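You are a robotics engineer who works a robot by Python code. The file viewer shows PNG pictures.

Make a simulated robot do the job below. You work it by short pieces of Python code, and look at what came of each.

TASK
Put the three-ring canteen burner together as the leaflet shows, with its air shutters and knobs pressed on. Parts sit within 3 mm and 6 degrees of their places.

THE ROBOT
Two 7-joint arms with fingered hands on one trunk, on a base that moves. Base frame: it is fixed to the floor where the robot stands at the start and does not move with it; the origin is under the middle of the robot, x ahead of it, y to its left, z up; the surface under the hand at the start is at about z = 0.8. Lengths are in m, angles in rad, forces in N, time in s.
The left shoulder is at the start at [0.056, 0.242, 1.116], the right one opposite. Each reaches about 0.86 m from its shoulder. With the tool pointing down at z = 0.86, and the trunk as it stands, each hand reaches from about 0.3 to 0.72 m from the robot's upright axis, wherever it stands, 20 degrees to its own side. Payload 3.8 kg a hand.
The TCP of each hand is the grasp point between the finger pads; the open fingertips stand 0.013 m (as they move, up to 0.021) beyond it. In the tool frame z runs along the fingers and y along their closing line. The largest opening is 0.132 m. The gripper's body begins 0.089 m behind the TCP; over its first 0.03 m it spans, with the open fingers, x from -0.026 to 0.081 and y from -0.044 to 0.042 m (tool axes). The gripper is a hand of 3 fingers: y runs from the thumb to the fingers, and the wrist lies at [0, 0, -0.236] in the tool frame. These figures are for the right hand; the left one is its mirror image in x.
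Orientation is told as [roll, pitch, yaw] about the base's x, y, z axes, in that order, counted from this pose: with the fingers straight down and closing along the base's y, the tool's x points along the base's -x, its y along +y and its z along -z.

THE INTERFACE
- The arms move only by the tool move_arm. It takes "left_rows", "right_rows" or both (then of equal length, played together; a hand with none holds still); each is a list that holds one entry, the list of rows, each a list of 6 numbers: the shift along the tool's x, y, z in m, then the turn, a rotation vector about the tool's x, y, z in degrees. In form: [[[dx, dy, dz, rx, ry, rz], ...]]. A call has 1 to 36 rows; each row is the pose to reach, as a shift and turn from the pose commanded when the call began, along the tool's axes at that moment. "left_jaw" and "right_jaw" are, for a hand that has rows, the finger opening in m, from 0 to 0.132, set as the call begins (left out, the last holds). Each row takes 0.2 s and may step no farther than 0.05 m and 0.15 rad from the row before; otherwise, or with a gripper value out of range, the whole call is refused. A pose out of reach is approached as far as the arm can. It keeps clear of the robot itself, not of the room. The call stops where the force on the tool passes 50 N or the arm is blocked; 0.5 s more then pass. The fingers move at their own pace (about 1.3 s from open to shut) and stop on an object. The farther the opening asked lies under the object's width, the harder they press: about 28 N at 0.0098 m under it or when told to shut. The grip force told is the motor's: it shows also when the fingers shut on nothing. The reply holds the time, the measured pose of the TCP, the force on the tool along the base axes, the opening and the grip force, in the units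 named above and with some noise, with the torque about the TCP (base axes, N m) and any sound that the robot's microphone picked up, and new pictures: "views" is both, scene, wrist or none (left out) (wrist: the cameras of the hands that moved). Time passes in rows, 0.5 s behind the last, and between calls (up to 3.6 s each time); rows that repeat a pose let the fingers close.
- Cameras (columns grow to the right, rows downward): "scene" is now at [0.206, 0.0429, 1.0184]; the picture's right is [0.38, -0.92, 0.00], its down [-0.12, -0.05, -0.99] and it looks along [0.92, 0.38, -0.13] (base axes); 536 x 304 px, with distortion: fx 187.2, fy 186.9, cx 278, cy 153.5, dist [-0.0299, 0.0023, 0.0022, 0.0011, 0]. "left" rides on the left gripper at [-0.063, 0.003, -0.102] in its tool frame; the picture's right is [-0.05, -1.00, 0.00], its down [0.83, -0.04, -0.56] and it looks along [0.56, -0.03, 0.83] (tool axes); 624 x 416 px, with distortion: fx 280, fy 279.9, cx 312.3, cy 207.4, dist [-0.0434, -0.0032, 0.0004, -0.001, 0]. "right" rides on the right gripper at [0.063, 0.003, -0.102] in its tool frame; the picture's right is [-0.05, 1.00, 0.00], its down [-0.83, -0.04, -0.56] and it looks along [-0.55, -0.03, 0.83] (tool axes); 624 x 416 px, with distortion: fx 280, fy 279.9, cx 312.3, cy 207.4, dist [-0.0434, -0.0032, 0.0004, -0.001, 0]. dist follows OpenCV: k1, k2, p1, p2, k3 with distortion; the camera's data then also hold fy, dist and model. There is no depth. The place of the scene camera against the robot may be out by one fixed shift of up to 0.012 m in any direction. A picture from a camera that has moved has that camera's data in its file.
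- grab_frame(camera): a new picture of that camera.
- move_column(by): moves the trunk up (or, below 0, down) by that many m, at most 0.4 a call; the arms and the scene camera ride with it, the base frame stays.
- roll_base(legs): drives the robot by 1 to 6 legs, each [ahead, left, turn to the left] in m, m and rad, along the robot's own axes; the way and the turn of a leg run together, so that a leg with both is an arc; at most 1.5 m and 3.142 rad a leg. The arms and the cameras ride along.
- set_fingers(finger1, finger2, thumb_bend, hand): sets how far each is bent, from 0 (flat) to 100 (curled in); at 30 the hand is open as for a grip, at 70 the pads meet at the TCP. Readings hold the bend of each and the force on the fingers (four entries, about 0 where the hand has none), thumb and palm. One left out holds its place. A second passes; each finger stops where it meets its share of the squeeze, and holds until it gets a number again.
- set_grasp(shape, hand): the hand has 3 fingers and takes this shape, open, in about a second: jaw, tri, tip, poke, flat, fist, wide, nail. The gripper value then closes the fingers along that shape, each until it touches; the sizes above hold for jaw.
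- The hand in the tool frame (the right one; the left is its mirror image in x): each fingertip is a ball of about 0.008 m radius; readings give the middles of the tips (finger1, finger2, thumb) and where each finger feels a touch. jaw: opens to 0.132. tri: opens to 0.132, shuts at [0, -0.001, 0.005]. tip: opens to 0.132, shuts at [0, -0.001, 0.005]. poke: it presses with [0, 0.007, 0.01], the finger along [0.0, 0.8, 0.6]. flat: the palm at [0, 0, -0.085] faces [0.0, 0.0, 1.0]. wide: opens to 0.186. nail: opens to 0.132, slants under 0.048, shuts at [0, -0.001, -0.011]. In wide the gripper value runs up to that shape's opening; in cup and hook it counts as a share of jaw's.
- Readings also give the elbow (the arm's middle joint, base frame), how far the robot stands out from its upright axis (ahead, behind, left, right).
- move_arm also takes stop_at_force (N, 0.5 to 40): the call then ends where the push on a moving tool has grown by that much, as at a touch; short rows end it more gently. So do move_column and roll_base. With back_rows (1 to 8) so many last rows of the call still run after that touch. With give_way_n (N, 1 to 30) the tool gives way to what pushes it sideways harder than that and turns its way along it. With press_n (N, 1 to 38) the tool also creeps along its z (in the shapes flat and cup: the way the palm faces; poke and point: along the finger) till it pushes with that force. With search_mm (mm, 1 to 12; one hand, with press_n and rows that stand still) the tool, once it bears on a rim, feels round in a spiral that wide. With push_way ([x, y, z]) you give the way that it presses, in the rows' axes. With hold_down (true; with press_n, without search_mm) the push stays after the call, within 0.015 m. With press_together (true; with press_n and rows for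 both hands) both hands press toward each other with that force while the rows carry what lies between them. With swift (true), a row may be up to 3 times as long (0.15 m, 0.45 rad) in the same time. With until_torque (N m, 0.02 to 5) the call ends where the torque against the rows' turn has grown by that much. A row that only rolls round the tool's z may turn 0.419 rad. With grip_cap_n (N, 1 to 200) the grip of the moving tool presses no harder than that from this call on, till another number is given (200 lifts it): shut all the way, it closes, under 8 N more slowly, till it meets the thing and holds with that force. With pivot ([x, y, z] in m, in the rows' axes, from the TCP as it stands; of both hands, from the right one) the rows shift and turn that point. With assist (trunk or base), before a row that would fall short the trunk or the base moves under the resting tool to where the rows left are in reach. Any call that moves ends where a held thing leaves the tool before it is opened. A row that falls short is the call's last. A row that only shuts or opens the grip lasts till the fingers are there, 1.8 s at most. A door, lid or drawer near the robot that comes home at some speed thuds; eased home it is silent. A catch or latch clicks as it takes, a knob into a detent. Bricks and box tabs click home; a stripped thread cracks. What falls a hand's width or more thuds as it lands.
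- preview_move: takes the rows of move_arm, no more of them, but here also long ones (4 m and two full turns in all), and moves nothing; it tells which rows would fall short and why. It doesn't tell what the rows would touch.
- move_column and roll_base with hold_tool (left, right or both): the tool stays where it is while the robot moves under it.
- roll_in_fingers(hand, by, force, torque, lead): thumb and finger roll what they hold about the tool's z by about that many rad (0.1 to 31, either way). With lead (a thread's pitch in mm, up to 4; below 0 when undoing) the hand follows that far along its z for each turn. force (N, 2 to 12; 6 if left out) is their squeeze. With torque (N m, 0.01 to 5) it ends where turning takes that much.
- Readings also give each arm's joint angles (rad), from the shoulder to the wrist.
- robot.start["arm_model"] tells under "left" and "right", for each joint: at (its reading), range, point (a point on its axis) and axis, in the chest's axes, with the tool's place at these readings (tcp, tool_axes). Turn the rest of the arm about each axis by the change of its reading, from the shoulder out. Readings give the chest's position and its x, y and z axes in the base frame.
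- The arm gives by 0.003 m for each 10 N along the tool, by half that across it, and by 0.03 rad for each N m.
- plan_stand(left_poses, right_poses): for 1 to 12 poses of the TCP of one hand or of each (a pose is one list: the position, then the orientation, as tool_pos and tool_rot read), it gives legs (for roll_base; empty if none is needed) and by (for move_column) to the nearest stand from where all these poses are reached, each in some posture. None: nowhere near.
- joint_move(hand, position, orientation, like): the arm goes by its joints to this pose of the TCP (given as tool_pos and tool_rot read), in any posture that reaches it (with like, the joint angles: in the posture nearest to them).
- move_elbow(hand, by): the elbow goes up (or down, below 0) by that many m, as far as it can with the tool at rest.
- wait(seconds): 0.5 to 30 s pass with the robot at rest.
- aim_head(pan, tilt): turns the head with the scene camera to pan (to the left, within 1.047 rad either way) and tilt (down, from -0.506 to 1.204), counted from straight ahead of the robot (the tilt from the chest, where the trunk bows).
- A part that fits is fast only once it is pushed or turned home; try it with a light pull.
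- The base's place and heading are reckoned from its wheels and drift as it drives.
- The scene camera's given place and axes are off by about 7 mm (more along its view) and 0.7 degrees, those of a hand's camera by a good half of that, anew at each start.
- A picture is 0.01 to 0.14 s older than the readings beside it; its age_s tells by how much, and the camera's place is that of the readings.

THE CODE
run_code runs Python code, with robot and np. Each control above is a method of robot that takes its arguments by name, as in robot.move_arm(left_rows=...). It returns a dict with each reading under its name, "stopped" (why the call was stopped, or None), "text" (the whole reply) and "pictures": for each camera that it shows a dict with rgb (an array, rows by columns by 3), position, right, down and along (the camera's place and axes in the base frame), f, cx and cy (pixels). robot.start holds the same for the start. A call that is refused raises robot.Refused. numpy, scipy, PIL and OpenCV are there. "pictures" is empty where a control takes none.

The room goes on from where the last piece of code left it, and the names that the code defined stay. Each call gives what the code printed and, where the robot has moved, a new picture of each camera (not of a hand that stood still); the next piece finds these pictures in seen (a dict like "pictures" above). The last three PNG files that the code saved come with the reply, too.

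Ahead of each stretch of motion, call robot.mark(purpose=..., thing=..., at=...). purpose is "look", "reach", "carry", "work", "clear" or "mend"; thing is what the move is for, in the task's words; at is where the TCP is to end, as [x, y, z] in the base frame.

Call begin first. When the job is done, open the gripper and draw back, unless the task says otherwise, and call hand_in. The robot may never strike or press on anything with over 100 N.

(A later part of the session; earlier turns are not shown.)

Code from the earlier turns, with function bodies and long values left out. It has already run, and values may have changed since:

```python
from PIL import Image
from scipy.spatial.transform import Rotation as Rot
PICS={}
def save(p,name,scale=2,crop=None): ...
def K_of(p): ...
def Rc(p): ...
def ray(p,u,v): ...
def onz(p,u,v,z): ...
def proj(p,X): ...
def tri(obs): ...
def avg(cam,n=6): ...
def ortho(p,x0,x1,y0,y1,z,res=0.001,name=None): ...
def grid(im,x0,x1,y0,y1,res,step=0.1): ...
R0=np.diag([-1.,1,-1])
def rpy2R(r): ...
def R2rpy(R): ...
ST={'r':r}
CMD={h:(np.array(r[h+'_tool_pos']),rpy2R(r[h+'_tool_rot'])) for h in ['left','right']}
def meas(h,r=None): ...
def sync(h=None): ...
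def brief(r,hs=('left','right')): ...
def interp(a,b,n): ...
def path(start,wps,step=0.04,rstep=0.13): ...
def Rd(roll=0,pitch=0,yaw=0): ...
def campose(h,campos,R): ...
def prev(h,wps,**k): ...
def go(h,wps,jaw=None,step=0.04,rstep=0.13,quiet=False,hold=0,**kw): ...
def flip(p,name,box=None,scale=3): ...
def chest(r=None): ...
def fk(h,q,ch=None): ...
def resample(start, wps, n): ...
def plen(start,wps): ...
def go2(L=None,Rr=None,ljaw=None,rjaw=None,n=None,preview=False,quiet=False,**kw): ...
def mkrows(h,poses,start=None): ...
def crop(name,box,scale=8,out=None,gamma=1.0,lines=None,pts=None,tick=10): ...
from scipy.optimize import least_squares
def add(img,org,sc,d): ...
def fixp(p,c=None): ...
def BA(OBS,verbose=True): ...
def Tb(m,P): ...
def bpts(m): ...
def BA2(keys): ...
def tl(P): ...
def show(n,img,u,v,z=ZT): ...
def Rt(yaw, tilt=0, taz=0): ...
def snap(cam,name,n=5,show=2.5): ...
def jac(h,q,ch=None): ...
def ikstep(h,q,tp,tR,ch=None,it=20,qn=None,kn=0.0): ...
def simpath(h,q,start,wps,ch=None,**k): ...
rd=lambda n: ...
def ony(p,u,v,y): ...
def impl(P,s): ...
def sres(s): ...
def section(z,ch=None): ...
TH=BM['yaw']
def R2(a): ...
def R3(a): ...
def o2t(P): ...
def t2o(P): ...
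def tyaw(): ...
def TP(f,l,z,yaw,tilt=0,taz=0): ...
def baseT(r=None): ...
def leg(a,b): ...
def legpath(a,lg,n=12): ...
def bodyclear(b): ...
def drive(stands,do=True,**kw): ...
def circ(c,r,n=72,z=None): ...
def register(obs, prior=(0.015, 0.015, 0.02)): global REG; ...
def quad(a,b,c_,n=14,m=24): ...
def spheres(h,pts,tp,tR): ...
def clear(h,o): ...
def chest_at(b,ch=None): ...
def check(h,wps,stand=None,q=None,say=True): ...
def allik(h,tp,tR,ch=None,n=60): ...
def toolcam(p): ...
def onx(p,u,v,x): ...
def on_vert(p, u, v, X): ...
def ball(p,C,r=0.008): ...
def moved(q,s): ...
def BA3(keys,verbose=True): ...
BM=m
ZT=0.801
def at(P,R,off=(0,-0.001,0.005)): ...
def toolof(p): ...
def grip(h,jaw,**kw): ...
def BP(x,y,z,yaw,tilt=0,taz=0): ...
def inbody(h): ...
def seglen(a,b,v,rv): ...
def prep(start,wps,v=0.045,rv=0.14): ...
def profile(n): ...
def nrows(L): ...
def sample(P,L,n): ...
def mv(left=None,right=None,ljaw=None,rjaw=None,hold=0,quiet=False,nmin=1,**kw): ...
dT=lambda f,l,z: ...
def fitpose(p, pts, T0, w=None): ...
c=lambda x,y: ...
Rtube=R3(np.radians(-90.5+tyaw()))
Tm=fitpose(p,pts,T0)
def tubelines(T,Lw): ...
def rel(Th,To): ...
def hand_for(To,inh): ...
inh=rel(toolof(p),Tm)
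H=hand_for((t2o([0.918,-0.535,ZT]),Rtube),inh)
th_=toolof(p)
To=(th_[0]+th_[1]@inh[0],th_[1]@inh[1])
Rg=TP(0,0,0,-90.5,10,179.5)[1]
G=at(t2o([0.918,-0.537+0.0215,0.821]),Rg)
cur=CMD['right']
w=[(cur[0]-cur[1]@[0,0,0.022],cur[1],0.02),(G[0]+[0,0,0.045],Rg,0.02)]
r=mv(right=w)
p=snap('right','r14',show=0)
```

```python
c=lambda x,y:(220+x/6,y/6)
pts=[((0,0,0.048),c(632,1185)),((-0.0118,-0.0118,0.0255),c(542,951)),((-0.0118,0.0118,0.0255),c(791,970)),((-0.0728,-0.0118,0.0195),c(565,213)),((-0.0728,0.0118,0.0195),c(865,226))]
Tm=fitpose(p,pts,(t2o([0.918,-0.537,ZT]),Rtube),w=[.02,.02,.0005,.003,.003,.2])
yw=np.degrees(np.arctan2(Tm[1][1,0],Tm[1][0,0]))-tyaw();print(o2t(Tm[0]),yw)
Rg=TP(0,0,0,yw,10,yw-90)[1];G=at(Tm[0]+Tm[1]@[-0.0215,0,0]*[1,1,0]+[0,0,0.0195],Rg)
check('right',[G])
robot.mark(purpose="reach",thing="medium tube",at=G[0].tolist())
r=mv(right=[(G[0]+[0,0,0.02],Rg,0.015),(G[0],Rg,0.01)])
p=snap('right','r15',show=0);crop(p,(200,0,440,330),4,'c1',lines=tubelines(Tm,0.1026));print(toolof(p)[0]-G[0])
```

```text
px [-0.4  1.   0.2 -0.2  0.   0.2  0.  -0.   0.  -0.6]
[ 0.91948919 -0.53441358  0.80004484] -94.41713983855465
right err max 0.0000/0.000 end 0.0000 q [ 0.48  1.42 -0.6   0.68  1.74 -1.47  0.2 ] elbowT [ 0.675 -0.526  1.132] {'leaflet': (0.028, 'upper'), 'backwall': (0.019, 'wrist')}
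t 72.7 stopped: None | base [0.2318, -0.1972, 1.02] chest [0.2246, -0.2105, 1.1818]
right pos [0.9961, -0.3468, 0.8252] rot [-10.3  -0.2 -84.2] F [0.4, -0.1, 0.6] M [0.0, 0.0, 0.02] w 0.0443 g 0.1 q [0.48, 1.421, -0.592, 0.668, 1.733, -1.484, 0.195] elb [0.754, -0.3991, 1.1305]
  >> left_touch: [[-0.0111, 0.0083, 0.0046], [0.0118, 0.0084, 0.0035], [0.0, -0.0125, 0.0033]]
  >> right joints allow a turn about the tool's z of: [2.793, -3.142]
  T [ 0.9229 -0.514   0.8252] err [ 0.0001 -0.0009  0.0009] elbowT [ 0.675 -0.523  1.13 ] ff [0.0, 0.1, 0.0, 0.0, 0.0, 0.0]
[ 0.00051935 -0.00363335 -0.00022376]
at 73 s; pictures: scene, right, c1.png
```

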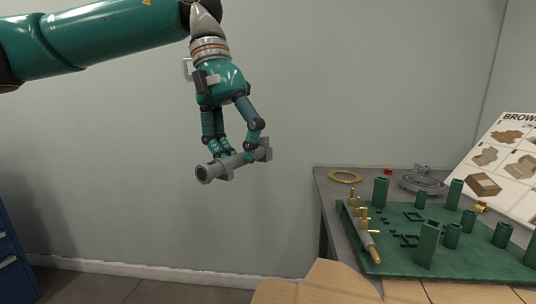

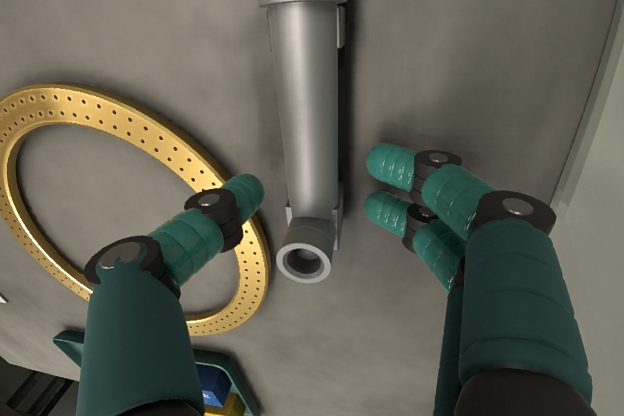

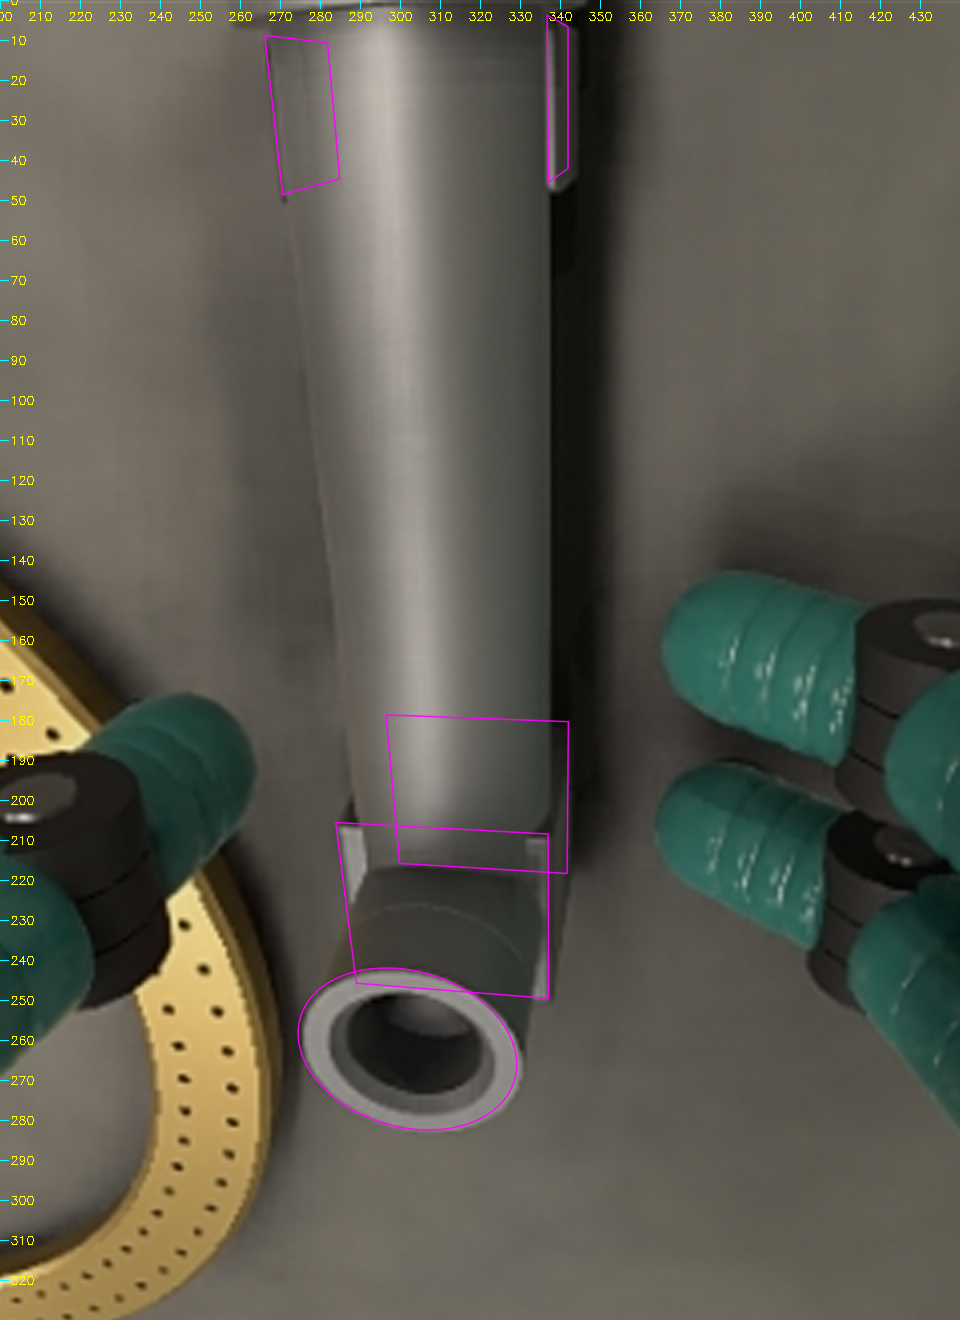

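```python
r=grip('right',0.0)
cur=CMD['right'];w=[(cur[0]+[0,0,0.015],cur[1],0.006),(cur[0]+dT(-0.02,0.0,0.05),cur[1],0.02)]
robot.mark(purpose="carry",thing="medium tube",at=w[-1][0].tolist())
inh=rel(toolof(PICS['r15']),Tm)
r=mv(right=w);print(r['right_fingertips'])
p=snap('right','r16',show=0);th_=toolof(p);To=(th_[0]+th_[1]@inh[0],th_[1]@inh[1])
crop(p,(200,0,440,330),4,'c1',lines=tubelines(To,0.1026))
```

```text
t 74.2 stopped: None | base [0.2318, -0.1972, 1.02] chest [0.2246, -0.2104, 1.1818]
right pos [0.9961, -0.3467, 0.8252] rot [-10.3  -0.2 -84.2] F [-0.6, 0.9, -0.4] M [-0.03, -0.01, -0.01] w 0.0177 g 27.4 q [0.48, 1.421, -0.592, 0.668, 1.733, -1.484, 0.195] elb [0.754, -0.3991, 1.1305]
  >> left_mean force: [-0.02, -0.02, -1.58]
  >> left_touch: [[-0.0117, 0.0085, 0.0046], [0.0119, 0.0085, 0.0044], [0.0001, -0.013, 0.0031]]
  >> right_mean force: [0.01, 0.08, -0.09]
  >> right_touch: [[0.0116, 0.0101, 0.0038], [-0.0108, 0.0119, 0.0065], [-0.0004, -0.0106, 0.005]]
  >> right joints allow a turn about the tool's z of: [2.793, -3.142]
  tips [[0.0122, 0.0155, 0.0049], [-0.0118, 0.0169, 0.0052], [0.0003, -0.0183, 0.004]] ff [6.0, 6.6, 0.1, 0.0, 13.0, 0.1] bend [65.0, 65.0, 65.0]
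t 76.0 stopped: None | base [0.2318, -0.1972, 1.02] chest [0.2246, -0.2104, 1.1818]
right pos [0.9769, -0.3497, 0.8743] rot [-10.2  -0.1 -84.3] F [0.2, -0.1, -1.5] M [-0.02, 0.03, 0.03] w 0.0178 g 27.8 q [0.281, 1.606, -0.501, 0.951, 1.873, -1.468, 0.323] elb [0.7411, -0.4369, 1.1785]
  >> left_touch: [[-0.0108, 0.0069, 0.0037], [0.0125, 0.0082, 0.0035], [0.0003, -0.0139, 0.0028]]
  >> right_touch: [[0.0117, 0.011, 0.0042], [-0.0104, 0.0116, 0.0061], [0.0002, -0.0108, 0.0036]]
  >> right joints allow a turn about the tool's z of: [2.618, -3.316]
  T [ 0.9035 -0.5135  0.8743] err [ 0.0006 -0.0003  0.    ] elbowT [ 0.656 -0.558  1.178] ff [13.1, 13.4, 0.1, 0.0, 26.3, 0.1]
[[0.0122, 0.0155, 0.0049], [-0.0118, 0.0169, 0.0052], [-0.0001, -0.0161, 0.0032]]
at 76 s; pictures: scene, right, c1.png
```

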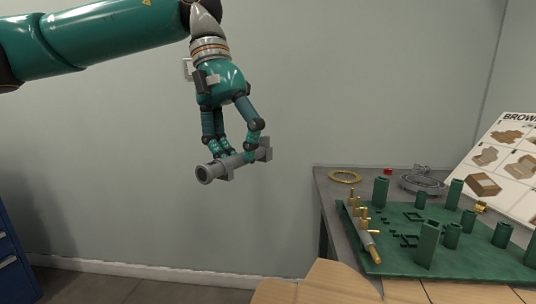

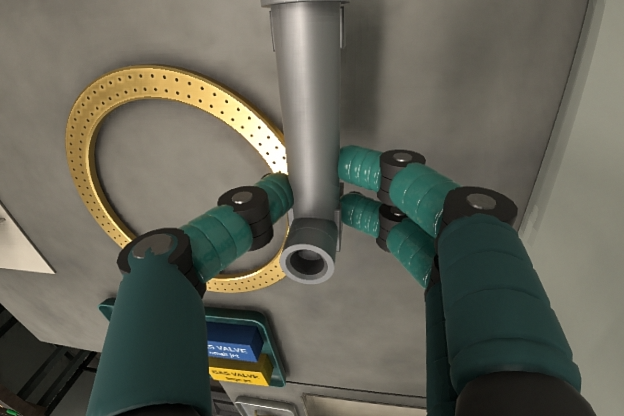

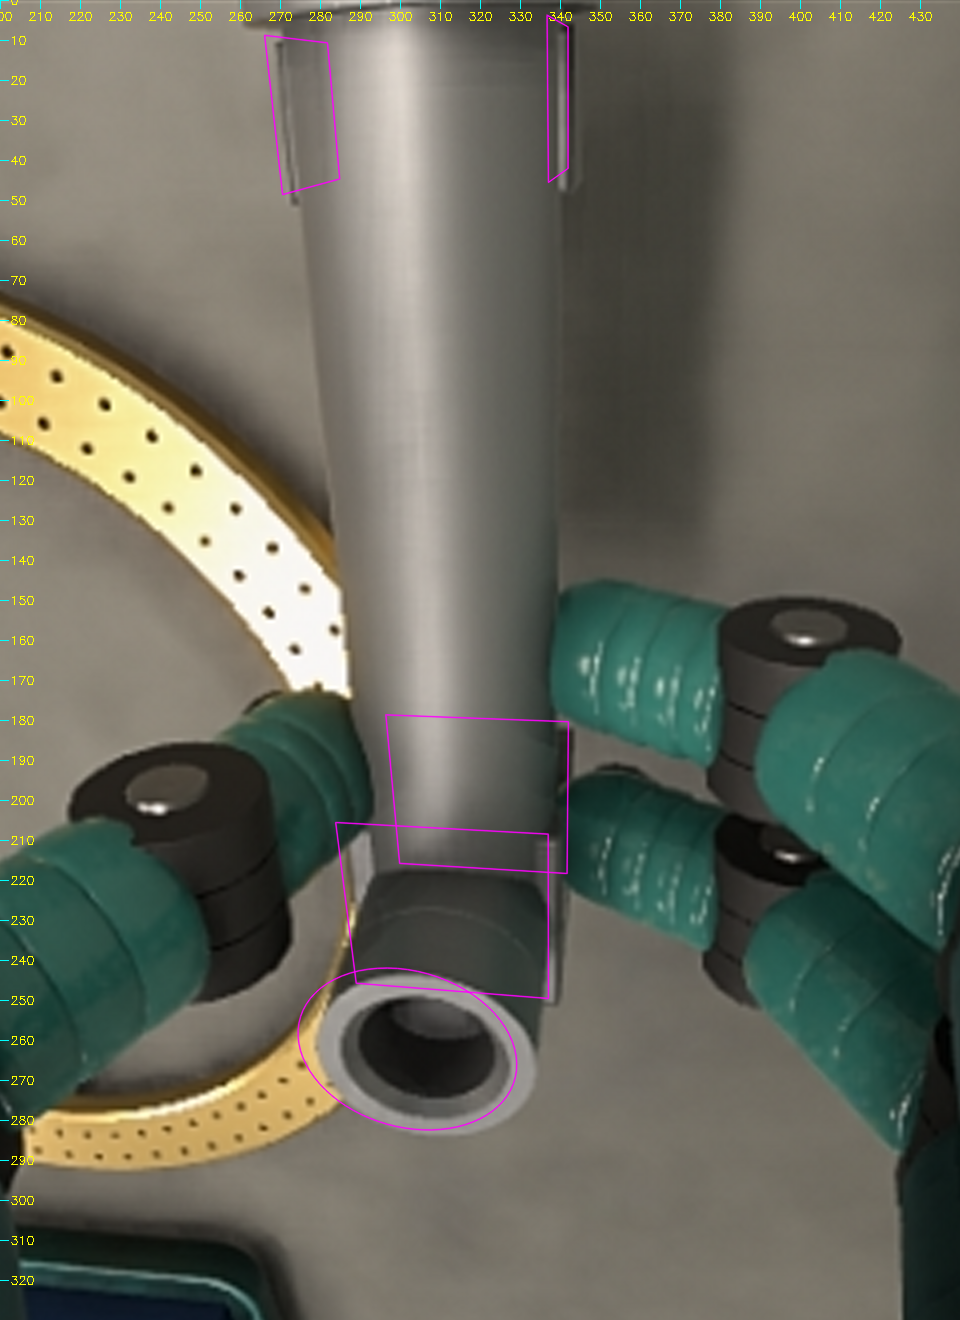

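```python
def drivecheck(stands,qs=None,a=None):
    a=baseT() if a is None else np.array(a,float);qs=qs or {h:ST['r'][h+'_joint angles'] for h in ('left','right')};best={}
    for b in stands:
        for s_ in legpath(a,leg(a,b),8):
            ch=chest_at(s_)
            for h,q in qs.items():
                p,R_,pts,_=fk(h,q,ch)
                for k,v in clear(h,[(q,0,0,pts,p,R_)]).items():
                    if v[0]<best.get((h,k),(1,))[0]:best[(h,k)]=v
        a=np.array(b,float)
    print('arms on the drive:',best)
Rw=[TP(0.84,-0.36,1.02,-70,8,200),TP(0.70,-0.02,1.03,-10,10,250)]
Lw=[BP(0.42,0.24,1.0,-5,16,-95)]
qr=check('right',Rw);ql=check('left',Lw)
W1=[0.078,0.20,20];route=[[0.05,-0.10,42],[0.05,0.12,28],W1]
drive(route,do=False);drivecheck(route,{'left':ql,'right':qr})
check('left',[TP(0.508,0.351,0.90,0,16,-90),TP(0.508,0.351,0.84,0,16,-90)],W1,ql)
check('right',[TP(0.526,0.395,0.92,0,10,-90),TP(0.526,0.395,0.84,0,10,-90)],W1,qr)
print(bodyclear(np.array(W1,float)))
```

```text
right err max 0.0000/0.000 end 0.0000 q [ 1.43  0.89 -0.88  1.41  1.54 -2.01  0.25] elbowT [ 0.699 -0.27   1.185] {'leaflet': (0.054, 'upper'), 'backwall': (0.043, 'wrist')}
left err max 0.0000/0.000 end 0.0000 q [ 0.93  1.11 -0.43  1.9  -1.51  1.78 -0.76] elbowT [-0.023  0.254  1.113] {}
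leg [-0.008  0.198 -0.112] min clearance table, mailer [0.024 0.089]
leg [ 0.127  0.181 -0.244] min clearance table, mailer [0.175 0.027]
leg [ 0.058  0.062 -0.14 ] min clearance table, mailer [0.165 0.018]
arms on the drive: {('right', 'leaflet'): (0.057, 'upper'), ('left', 'leftwall'): (0.027, 'elbow')}
left err max 0.0000/0.000 end 0.0000 q [ 1.11  0.45 -0.89  1.46 -1.9   1.55 -0.87] elbowT [0.263 0.585 1.036] {'leftwall': (0.031, 'elbow')}
right err max 0.0000/0.000 end 0.0000 q [ 1.46  0.15 -1.2   0.95  1.25 -1.66 -0.17] elbowT [0.449 0.149 1.106] {}
(np.float64(0.165), np.float64(0.018))
at 76 s; pictures: none, as the robot has not moved
```

```python
Rw=[TP(0.84,-0.36,1.02,-70,8,200),TP(0.72,-0.02,1.02,-10,6,270)]
robot.mark(purpose="carry",thing="medium tube",at=Rw[-1][0].tolist())
r=mv(left=Lw,right=Rw)
W1=[0.068,0.195,20];route=[[0.05,-0.10,42],[0.045,0.12,28],W1]
drivecheck(route)
snap('right','r17',show=0);snap('left','l16',show=0)
```

```text
t 79.5 stopped: None | base [0.2318, -0.1972, 1.02] chest [0.2249, -0.2099, 1.1814]
left pos [0.2468, 0.287, 1.0006] rot [-16.1   0.1  53.8] F [-0.1, 0.0, -1.5] M [0.0, 0.03, 0.01] w 0.0184 g 27.6 q [0.953, 1.148, -0.476, 1.902, -1.477, 1.735, -0.761] elb [-0.0743, 0.2437, 1.1239]
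right pos [0.7106, 0.1025, 1.0206] rot [-5.9 -1.   0.2] F [0.5, 0.2, -1.1] M [-0.04, 0.01, 0.0] w 0.0178 g 28.2 q [1.497, 0.997, -1.054, 1.461, 1.592, -1.831, 0.227] elb [0.7453, -0.1651, 1.2088]
  >> left_touch: [[-0.0109, 0.0062, 0.0044], [0.0125, 0.0078, 0.0044], [0.0004, -0.0139, 0.0034]]
  >> right_touch: [[0.012, 0.0113, 0.0044], [-0.0108, 0.0113, 0.0065], [0.0004, -0.0116, 0.0042]]
  >> left joints allow a turn about the tool's z of: [2.094, -3.665]
  >> right joints allow a turn about the tool's z of: [2.793, -3.142]
  T [0.2956 0.2407 1.0006] err [-0.0003  0.0007  0.0006] elbowT [-0.028  0.254  1.124] ff [13.8, 11.9, 0.0, 0.0, 25.3, 0.0]
  T [ 0.7201 -0.0218  1.0206] err [ 0.0004 -0.0018  0.0006] elbowT [ 0.708 -0.291  1.209] ff [12.8, 12.8, 0.0, 0.1, 25.8, 0.1]
arms on the drive: {('right', 'leaflet'): (0.072, 'upper'), ('left', 'leftwall'): (0.028, 'elbow')}
at 79 s; pictures: scene, right, left
```

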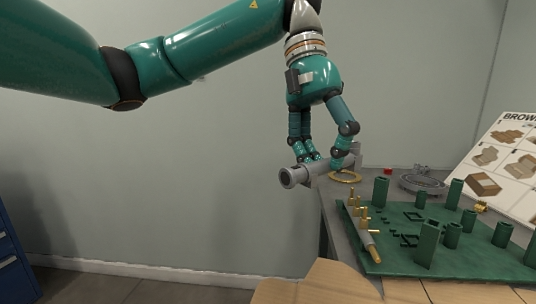

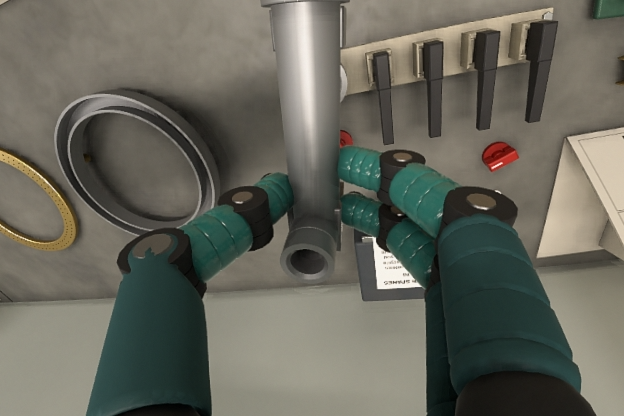

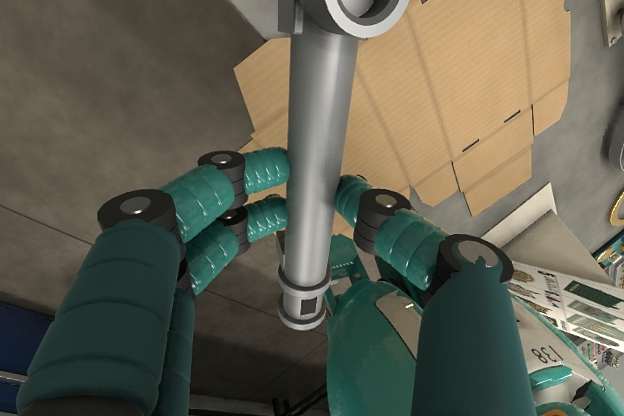

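```python
robot.mark(purpose="carry",thing="long tube and medium tube",at=t2o([0.38,0.56,1.0]).tolist())
r=drive(route)
r=robot.aim_head(pan=0.0,tilt=0.45);ST['r']=r
snap('scene','s2',show=3);snap('left','l17',show=0);snap('right','r18',show=0)
BT=dict(BM);o=np.array([BM['x'],BM['y'],BM['z']])@R3(TH);BT.update(x=o[0],y=o[1],yaw=BM['yaw']-TH)
def baselines(m):
    d=bpts(m);L=[]
    cl=lambda ks:np.array([d[k] for k in ks+ks[:1]])
    L.append(cl(['PFL','PBL','PBR','PFR']))
    for n in ['F1','F2','F3']:L.append(cl([n+s for s in ['fl','bl','br','fr']]))
    for n in ['FL','FR','BL','BR']:L.append(cl([n+s for s in 'abcd']))
    for k in '1234':L.append(circ(d['P'+k],0.011,24))
    for k in '123':L.append(circ(d['S'+k],0.004,16))
    return [Tb(m,l) for l in L]
BLn=lambda:[t2o(l) for l in baselines(BT)]
crop('l17',(0,0,624,416),2.5,'c1',lines=BLn(),tick=20);crop('r18',(0,0,624,416),2.5,'c2',lines=BLn(),tick=20)
```

```text
leg [-0.008  0.198 -0.112] min clearance table, mailer [0.024 0.089]
leg [ 0.122  0.184 -0.244] min clearance table, mailer [0.175 0.031]
leg [ 0.052  0.059 -0.14 ] min clearance table, mailer [0.175 0.028]
t 85.0 stopped: None | base [0.0331, 0.2041, 0.514] chest [0.0214, 0.1923, 1.1814]
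left pos [0.2776, 0.6169, 0.9996] rot [-16.    0.1  25. ] F [0.6, 0.0, -1.5] M [0.04, -0.03, 0.0] w 0.0184 g 27.5 q [0.955, 1.148, -0.476, 1.904, -1.477, 1.738, -0.763] elb [-0.0228, 0.7353, 1.1243]
right pos [0.5974, 0.2352, 1.0204] rot [ -5.8  -1.  -28.5] F [-1.1, -0.1, -1.7] M [0.04, 0.02, -0.02] w 0.0178 g 27.7 q [1.497, 0.998, -1.052, 1.463, 1.593, -1.831, 0.227] elb [0.4973, -0.0164, 1.2088]
  >> left_touch: [[-0.0105, 0.0066, 0.0042], [0.012, 0.008, 0.0041], [0.0001, -0.0145, 0.0034]]
  >> right_touch: [[0.0119, 0.0112, 0.0034], [-0.0109, 0.0115, 0.0055], [-0.0005, -0.0118, 0.0041]]
stand (table coords) [ 0.071  0.196 19.41 ]
at 87 s; pictures: scene, right, left, s2.png, c1.png, c2.png
```

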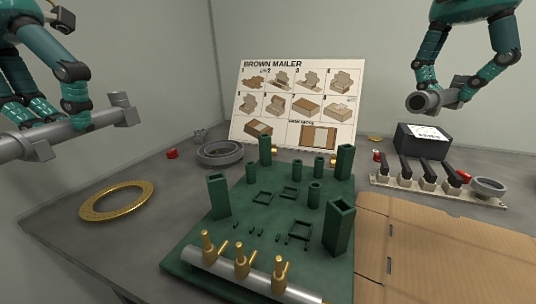

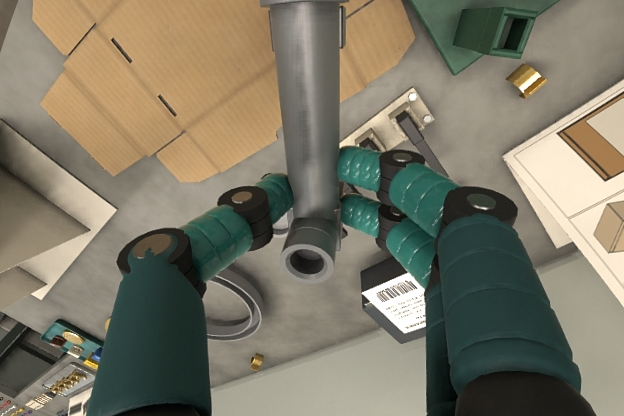

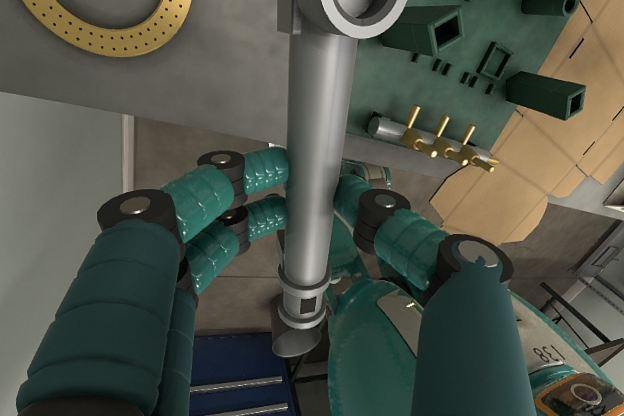

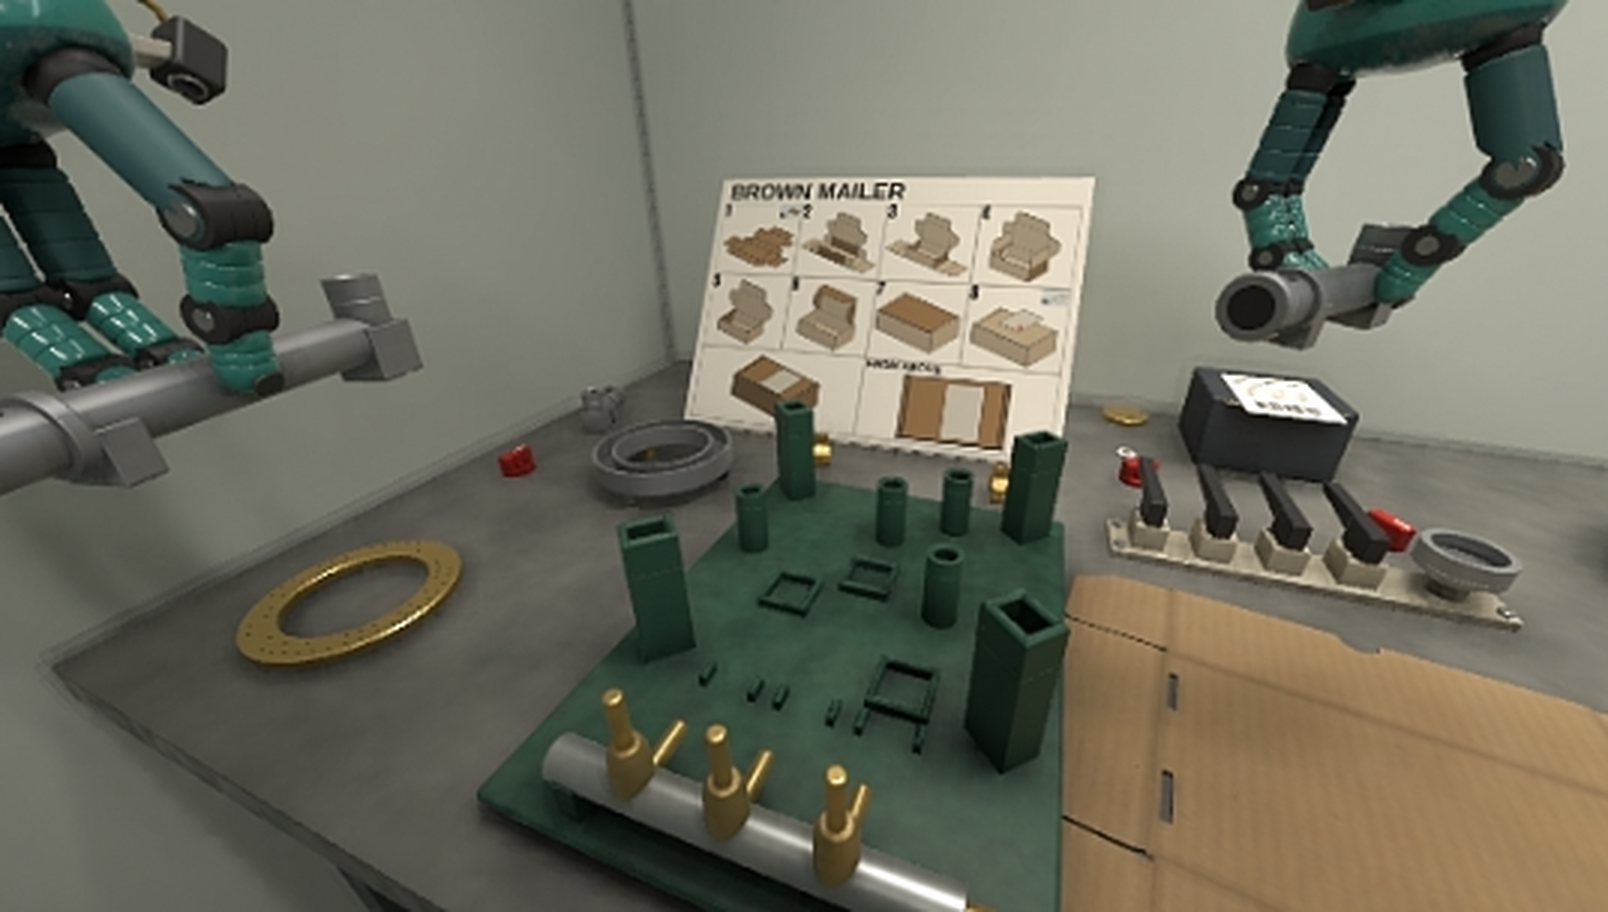

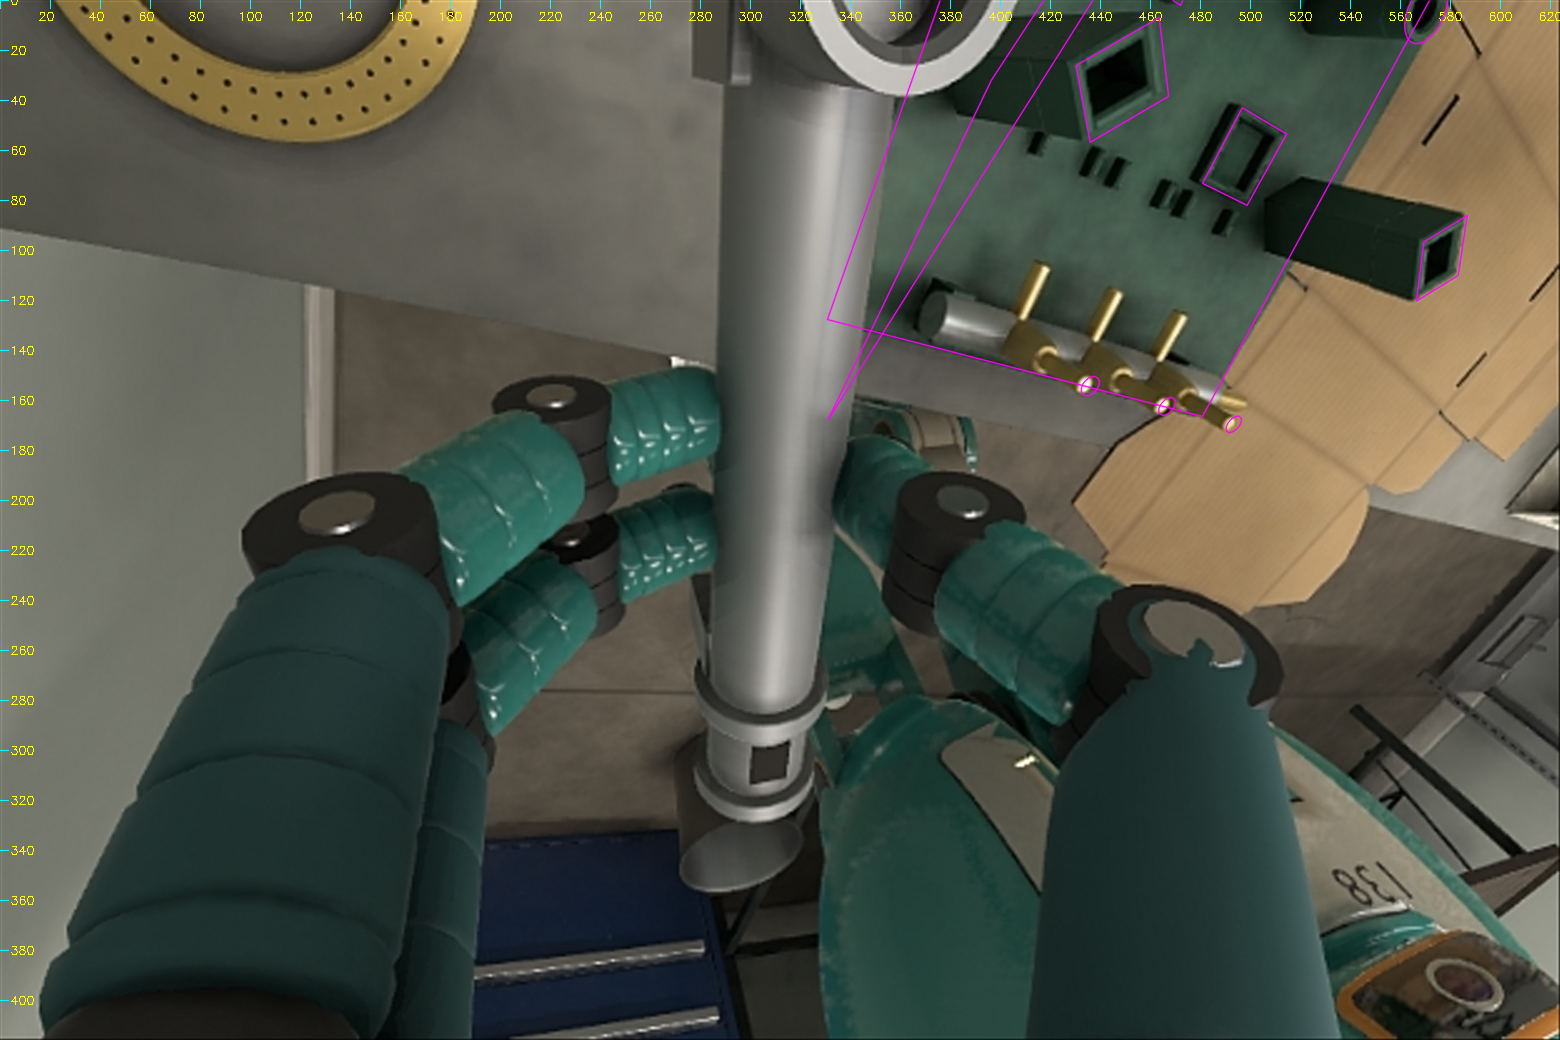

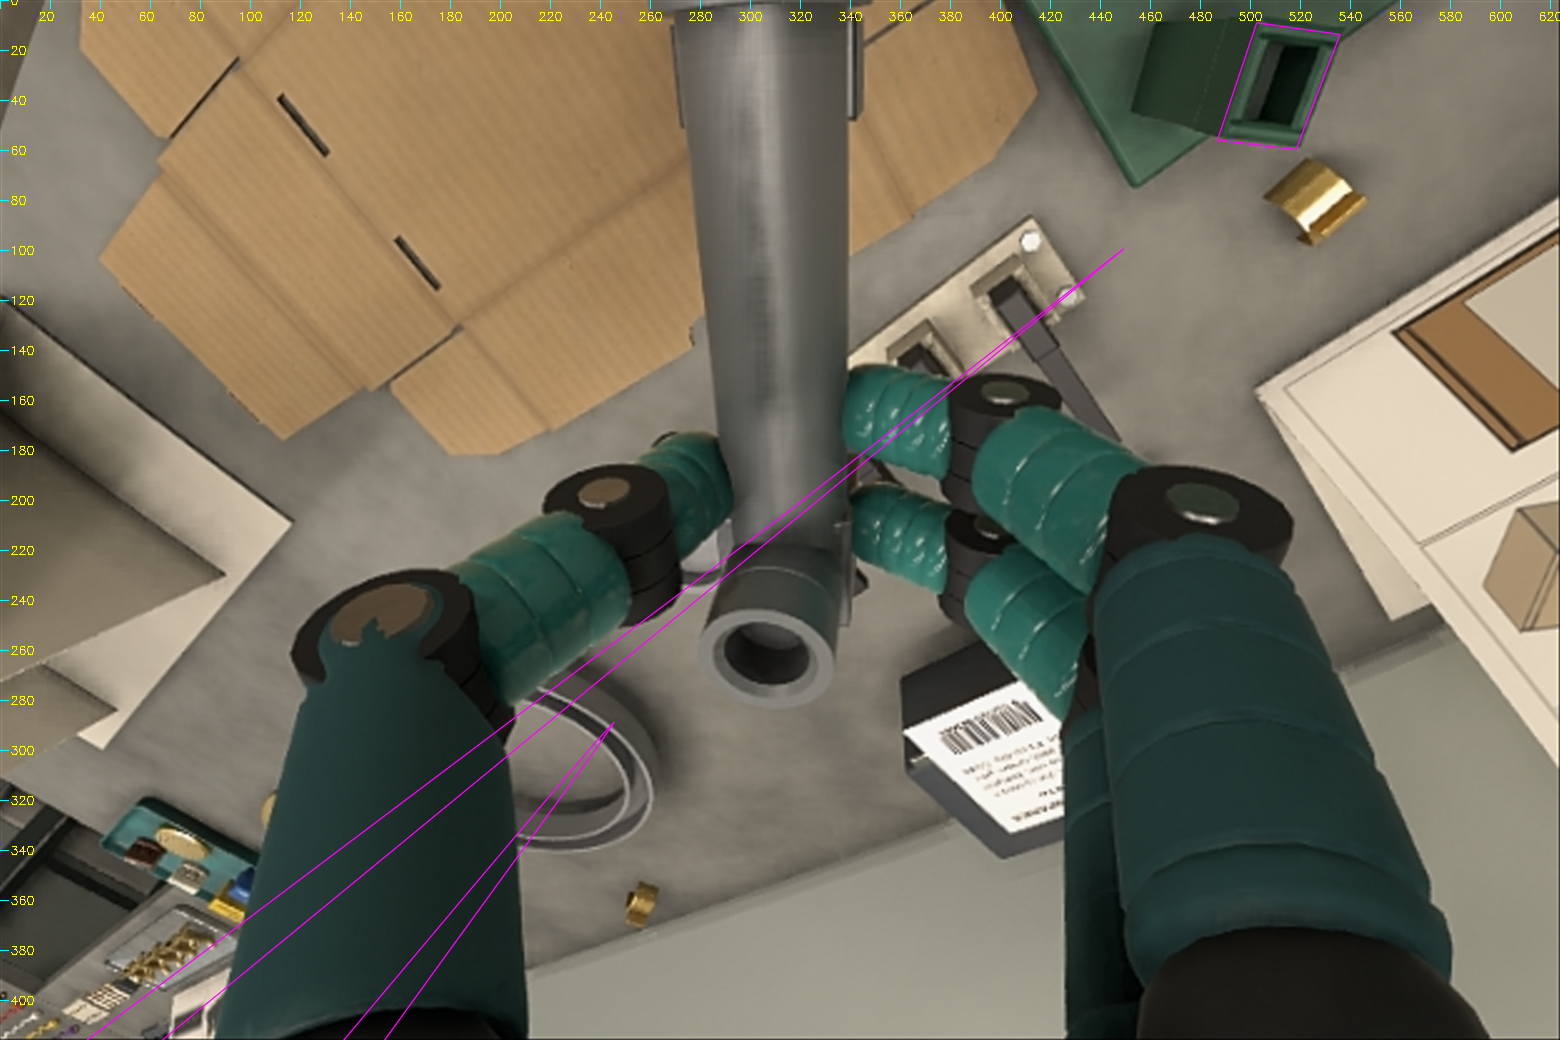

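```python
_crop=crop
def crop(name,box,scale=8,out=None,gamma=1.0,lines=None,pts=None,tick=10):
    p=PICS[name] if isinstance(name,str) else name;LL_=[]
    for L in (lines or []):
        col=(255,0,255)
        if isinstance(L,tuple): L,col=L
        L=np.array(L,float)
        if len(L)<12: L=np.vstack([np.linspace(a,b,8) for a,b in zip(L[:-1],L[1:])])
        c=(L-p['position'])@Rc(p);ok=(c[:,2]>0.005)&(np.hypot(c[:,0],c[:,1])<1.75*c[:,2])
        idx=np.where(ok)[0]
        for g in np.split(idx,np.where(np.diff(idx)>1)[0]+1):
            if len(g)>1: LL_.append((L[g],col))
    return _crop(p,box,scale,out,gamma,LL_,pts,tick)
a=crop('l17',(265,0,415,70),8,gamma=0.7);b=crop('l17',(265,215,415,335),8,gamma=0.7)
Image.fromarray(np.vstack([a,b])).save('c1.png')
```

```text
at 87 s; pictures: c1.png
```

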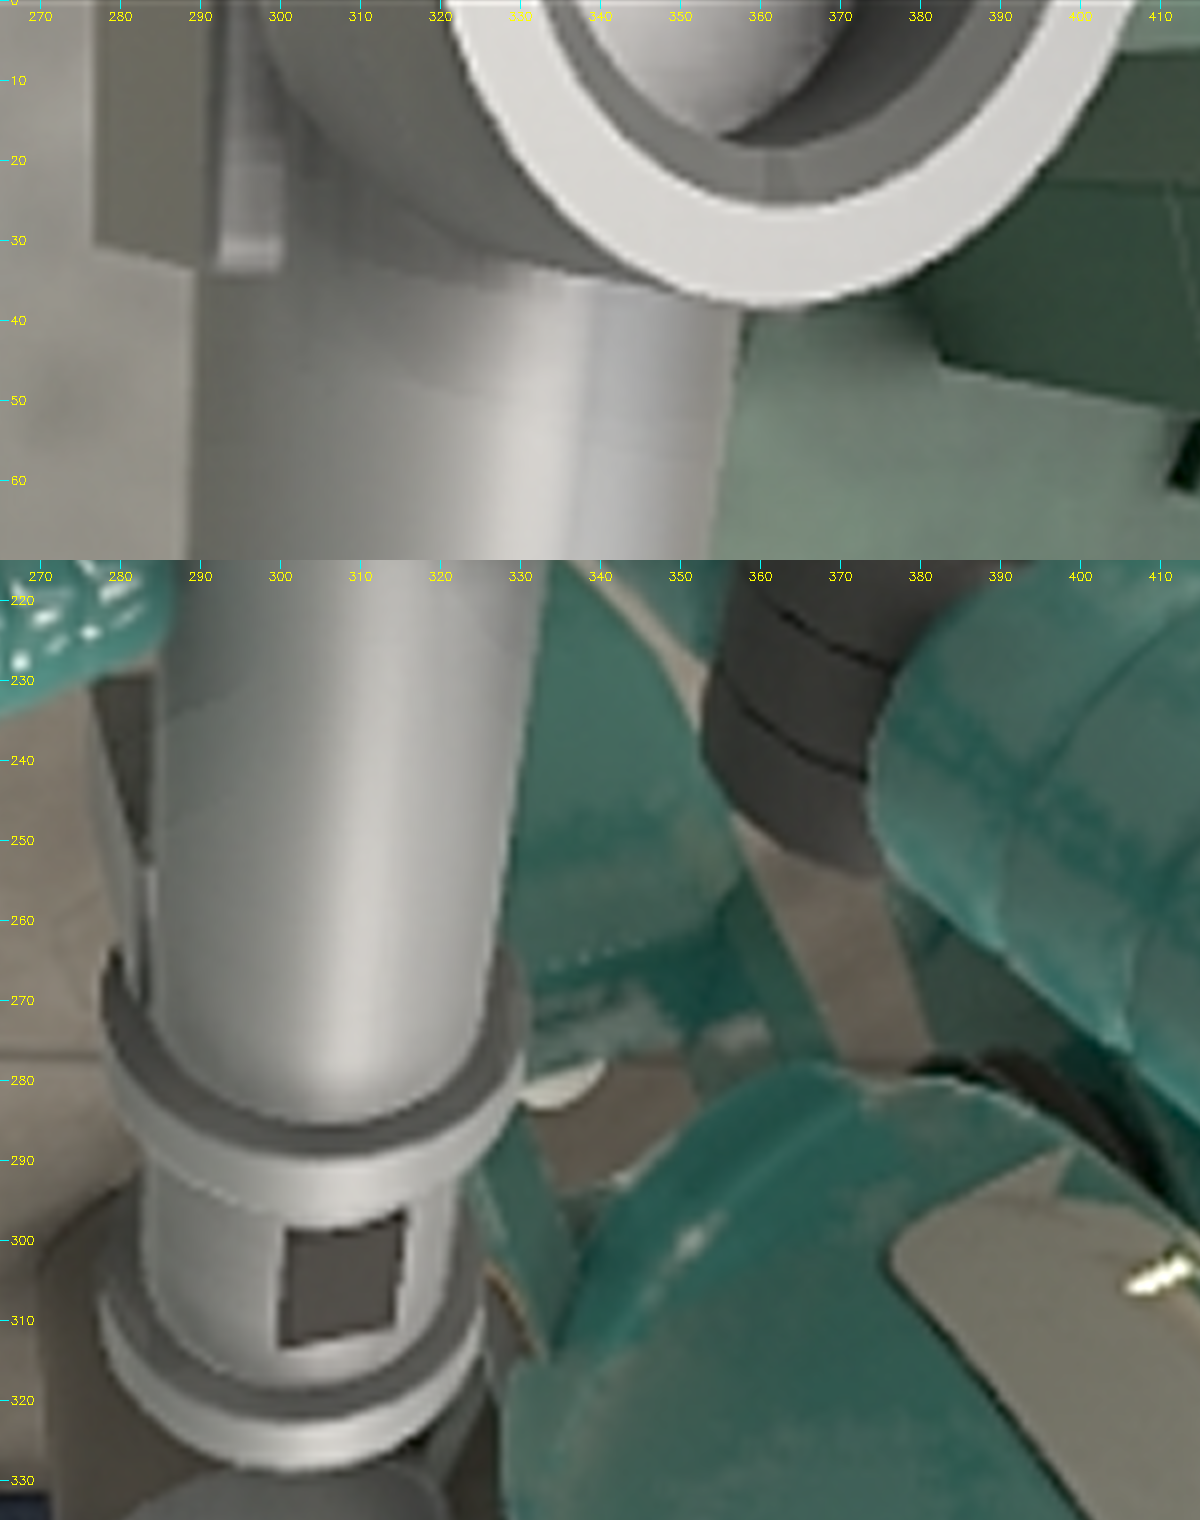

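```python
def raydist_circle(p,uv,C,n,r):
    d=ray(p,*uv);o=p['position'];X=o+d*np.dot(C-o,n)/np.dot(d,n);return (np.linalg.norm(X-C)-r)/np.linalg.norm(X-o)*p['f']
def raydist_line(p,uv,A,dr,r):
    d=ray(p,*uv);n=np.cross(d,dr);n/=np.linalg.norm(n);o=p['position']
    t=np.dot(np.cross(A-o,dr),np.cross(d,dr))/np.linalg.norm(np.cross(d,dr))**2
    return (abs(np.dot(A-o,n))-r)/t*p['f']
def fitpose2(p,T0,pts=(),circles=(),cyls=(),w=None,say=True):
    # circles: (centre, normal, radius, [uv]); cyls: (point, direction, radius, [uv]) in the model frame
    def res(x):
        R=Rot.from_rotvec(x[3:]).as_matrix()@T0[1];o=T0[0]+x[:3];out=[]
        for a,b in pts: out+=list(proj(p,R@np.array(a,float)+o)[0]-b)
        for C,n,r_,U in circles: out+=[raydist_circle(p,u,R@np.array(C,float)+o,R@np.array(n,float),r_) for u in U]
        for A,dr,r_,U in cyls: out+=[raydist_line(p,u,R@np.array(A,float)+o,R@np.array(dr,float),r_) for u in U]
        return np.r_[np.array(out)/0.5,x/np.array(w or [.02]*3+[.3]*3)]
    s=least_squares(res,np.zeros(6),x_scale=[.001]*3+[.01]*3)
    if say:print('px',(s.fun[:-6]*0.5).round(1),'sd',np.sqrt(np.diag(np.linalg.inv(s.jac.T@s.jac))).round(4))
    return T0[0]+s.x[:3],Rot.from_rotvec(s.x[3:]).as_matrix()@T0[1]
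t=toolcam(PICS['l17'])
Ttab=(t2o([0.973,-0.195,ZT]),R3(np.radians(95.9+tyaw())));inh0=rel(toolof(PICS['l11']),Ttab);print(inh0[0],np.degrees(Rot.from_matrix(inh0[1]@R0).as_rotvec()))
u=lambda x,y:(265+x/8,y/8);v=lambda x,y:(265+x/8,215+(y-560)/8)
inL=fitpose2(t,inh0,pts=[((-0.0118,0.0118,0.0255),u(216,271)),((-0.0118,0.0118,0),u(93,245)),((-0.1043,0.0118,0),v(88,678)),((-0.1043,0.0118,0.0195),v(142,868)),((-0.140,0.004,0.0302),v(278,1348)),((-0.140,-0.004,0.0302),v(396,1327))],
  circles=[((0,0,0.048),(0,0,1),0.011,[u(449,5),u(540,205),u(775,308),u(985,232),u(1131,5)])],
  cyls=[((0,0,0.019),(1,0,0),0.011,[u(193,300),u(185,550),u(741,350),u(718,550),v(154,900),v(496,930)])])
print(inL[0],np.degrees(Rot.from_matrix(inL[1]@R0).as_rotvec()),'axis at the grip',inL[0]+inL[1]@[-0.069,0,0.019])
crop(t,(230,0,430,340),4.2,'c1',lines=tubelines(inL,0.134),gamma=0.8)
```

```text
[-0.06992959  0.00234075  0.02267212] [-16.1459194   -0.24593884  -0.10086566]
px [-0.6  0.2  0.9 -0.1  0.7 -0.7  0.3  0.   0.3  0.3 -0.2  0.3 -0.2  0.8
 -0.4  0.  -0.7 -0.1  0.1  0.7  1.2 -0.3  0.2] sd [0.0001 0.0001 0.0004 0.0038 0.0027 0.0011]
[-0.06944751  0.00029773  0.02255654] [-14.94057625   0.04299217   0.8745862 ] axis at the grip [-0.00043201 -0.00356612  0.00401112]
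at 87 s; pictures: c1.png
```

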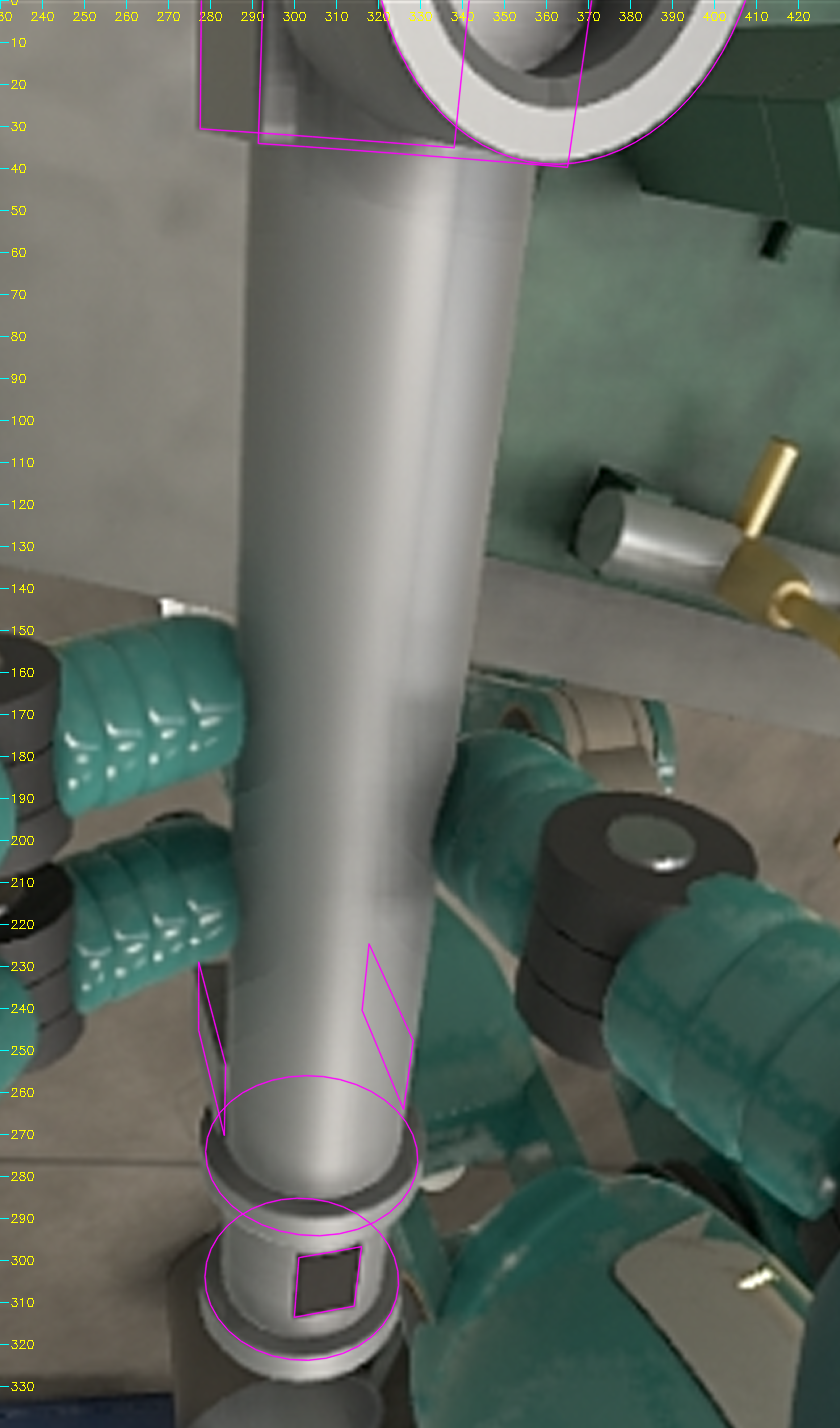

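```python
BO=None
def baseO():
    o=t2o([BT['x'],BT['y'],BT['z']]);return (o,R3(BT['yaw']+np.radians(tyaw())))
BO=baseO()
def B(a,b,z,yaw=0): return (BO[0]+BO[1]@[a,b,z],BO[1]@R3(np.radians(yaw)))
H=hand_for(B(0,0,0),inL)
w=[(H[0]+[0,0,0.11]+dT(-0.02,0.03,0),H[1]),(H[0]+[0,0,0.03],H[1],0.025)]
check('left',w+[H])
robot.mark(purpose="carry",thing="long tube",at=H[0].tolist())
r=mv(left=w)
p=snap('left','l18',show=0);snap('scene','s3',show=0)
crop(p,(0,0,624,416),2.5,'c1',lines=BLn(),tick=20,gamma=0.7)
crop('s3',(170,120,380,304),6,'c2',gamma=0.7)
```

```text
left err max 0.0000/0.000 end 0.0000 q [ 1.14  0.48 -0.92  1.45 -1.88  1.52 -0.86] elbowT [0.259 0.585 1.045] {'leftwall': (0.033, 'elbow')}
t 89.1 stopped: None | base [0.0332, 0.2043, 0.514] chest [0.0222, 0.1941, 1.182]
left pos [0.4338, 0.4389, 0.87] rot [-14.8   0.1  10.9] F [-0.4, -0.3, -1.7] M [-0.01, 0.03, -0.01] w 0.0178 g 28.0 q [1.178, 0.501, -0.897, 1.478, -1.834, 1.574, -0.831] elb [0.1543, 0.6264, 1.0649]
  >> left_touch: [[-0.0118, 0.0079, 0.0042], [0.0134, 0.0085, 0.004], [-0.0004, -0.0138, 0.0028]]
  >> right_touch: [[0.0112, 0.0107, 0.0035], [-0.0108, 0.0123, 0.0058], [0.0003, -0.0114, 0.0039]]
  >> left joints allow a turn about the tool's z of: [2.094, -4.014]
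  T [0.5062 0.3577 0.87  ] err [0.0003 0.0021 0.0019] elbowT [0.264 0.591 1.065] ff [12.9, 12.5, 0.0, 0.0, 25.0, 0.1]
at 89 s; pictures: scene, left, c1.png, c2.png
```

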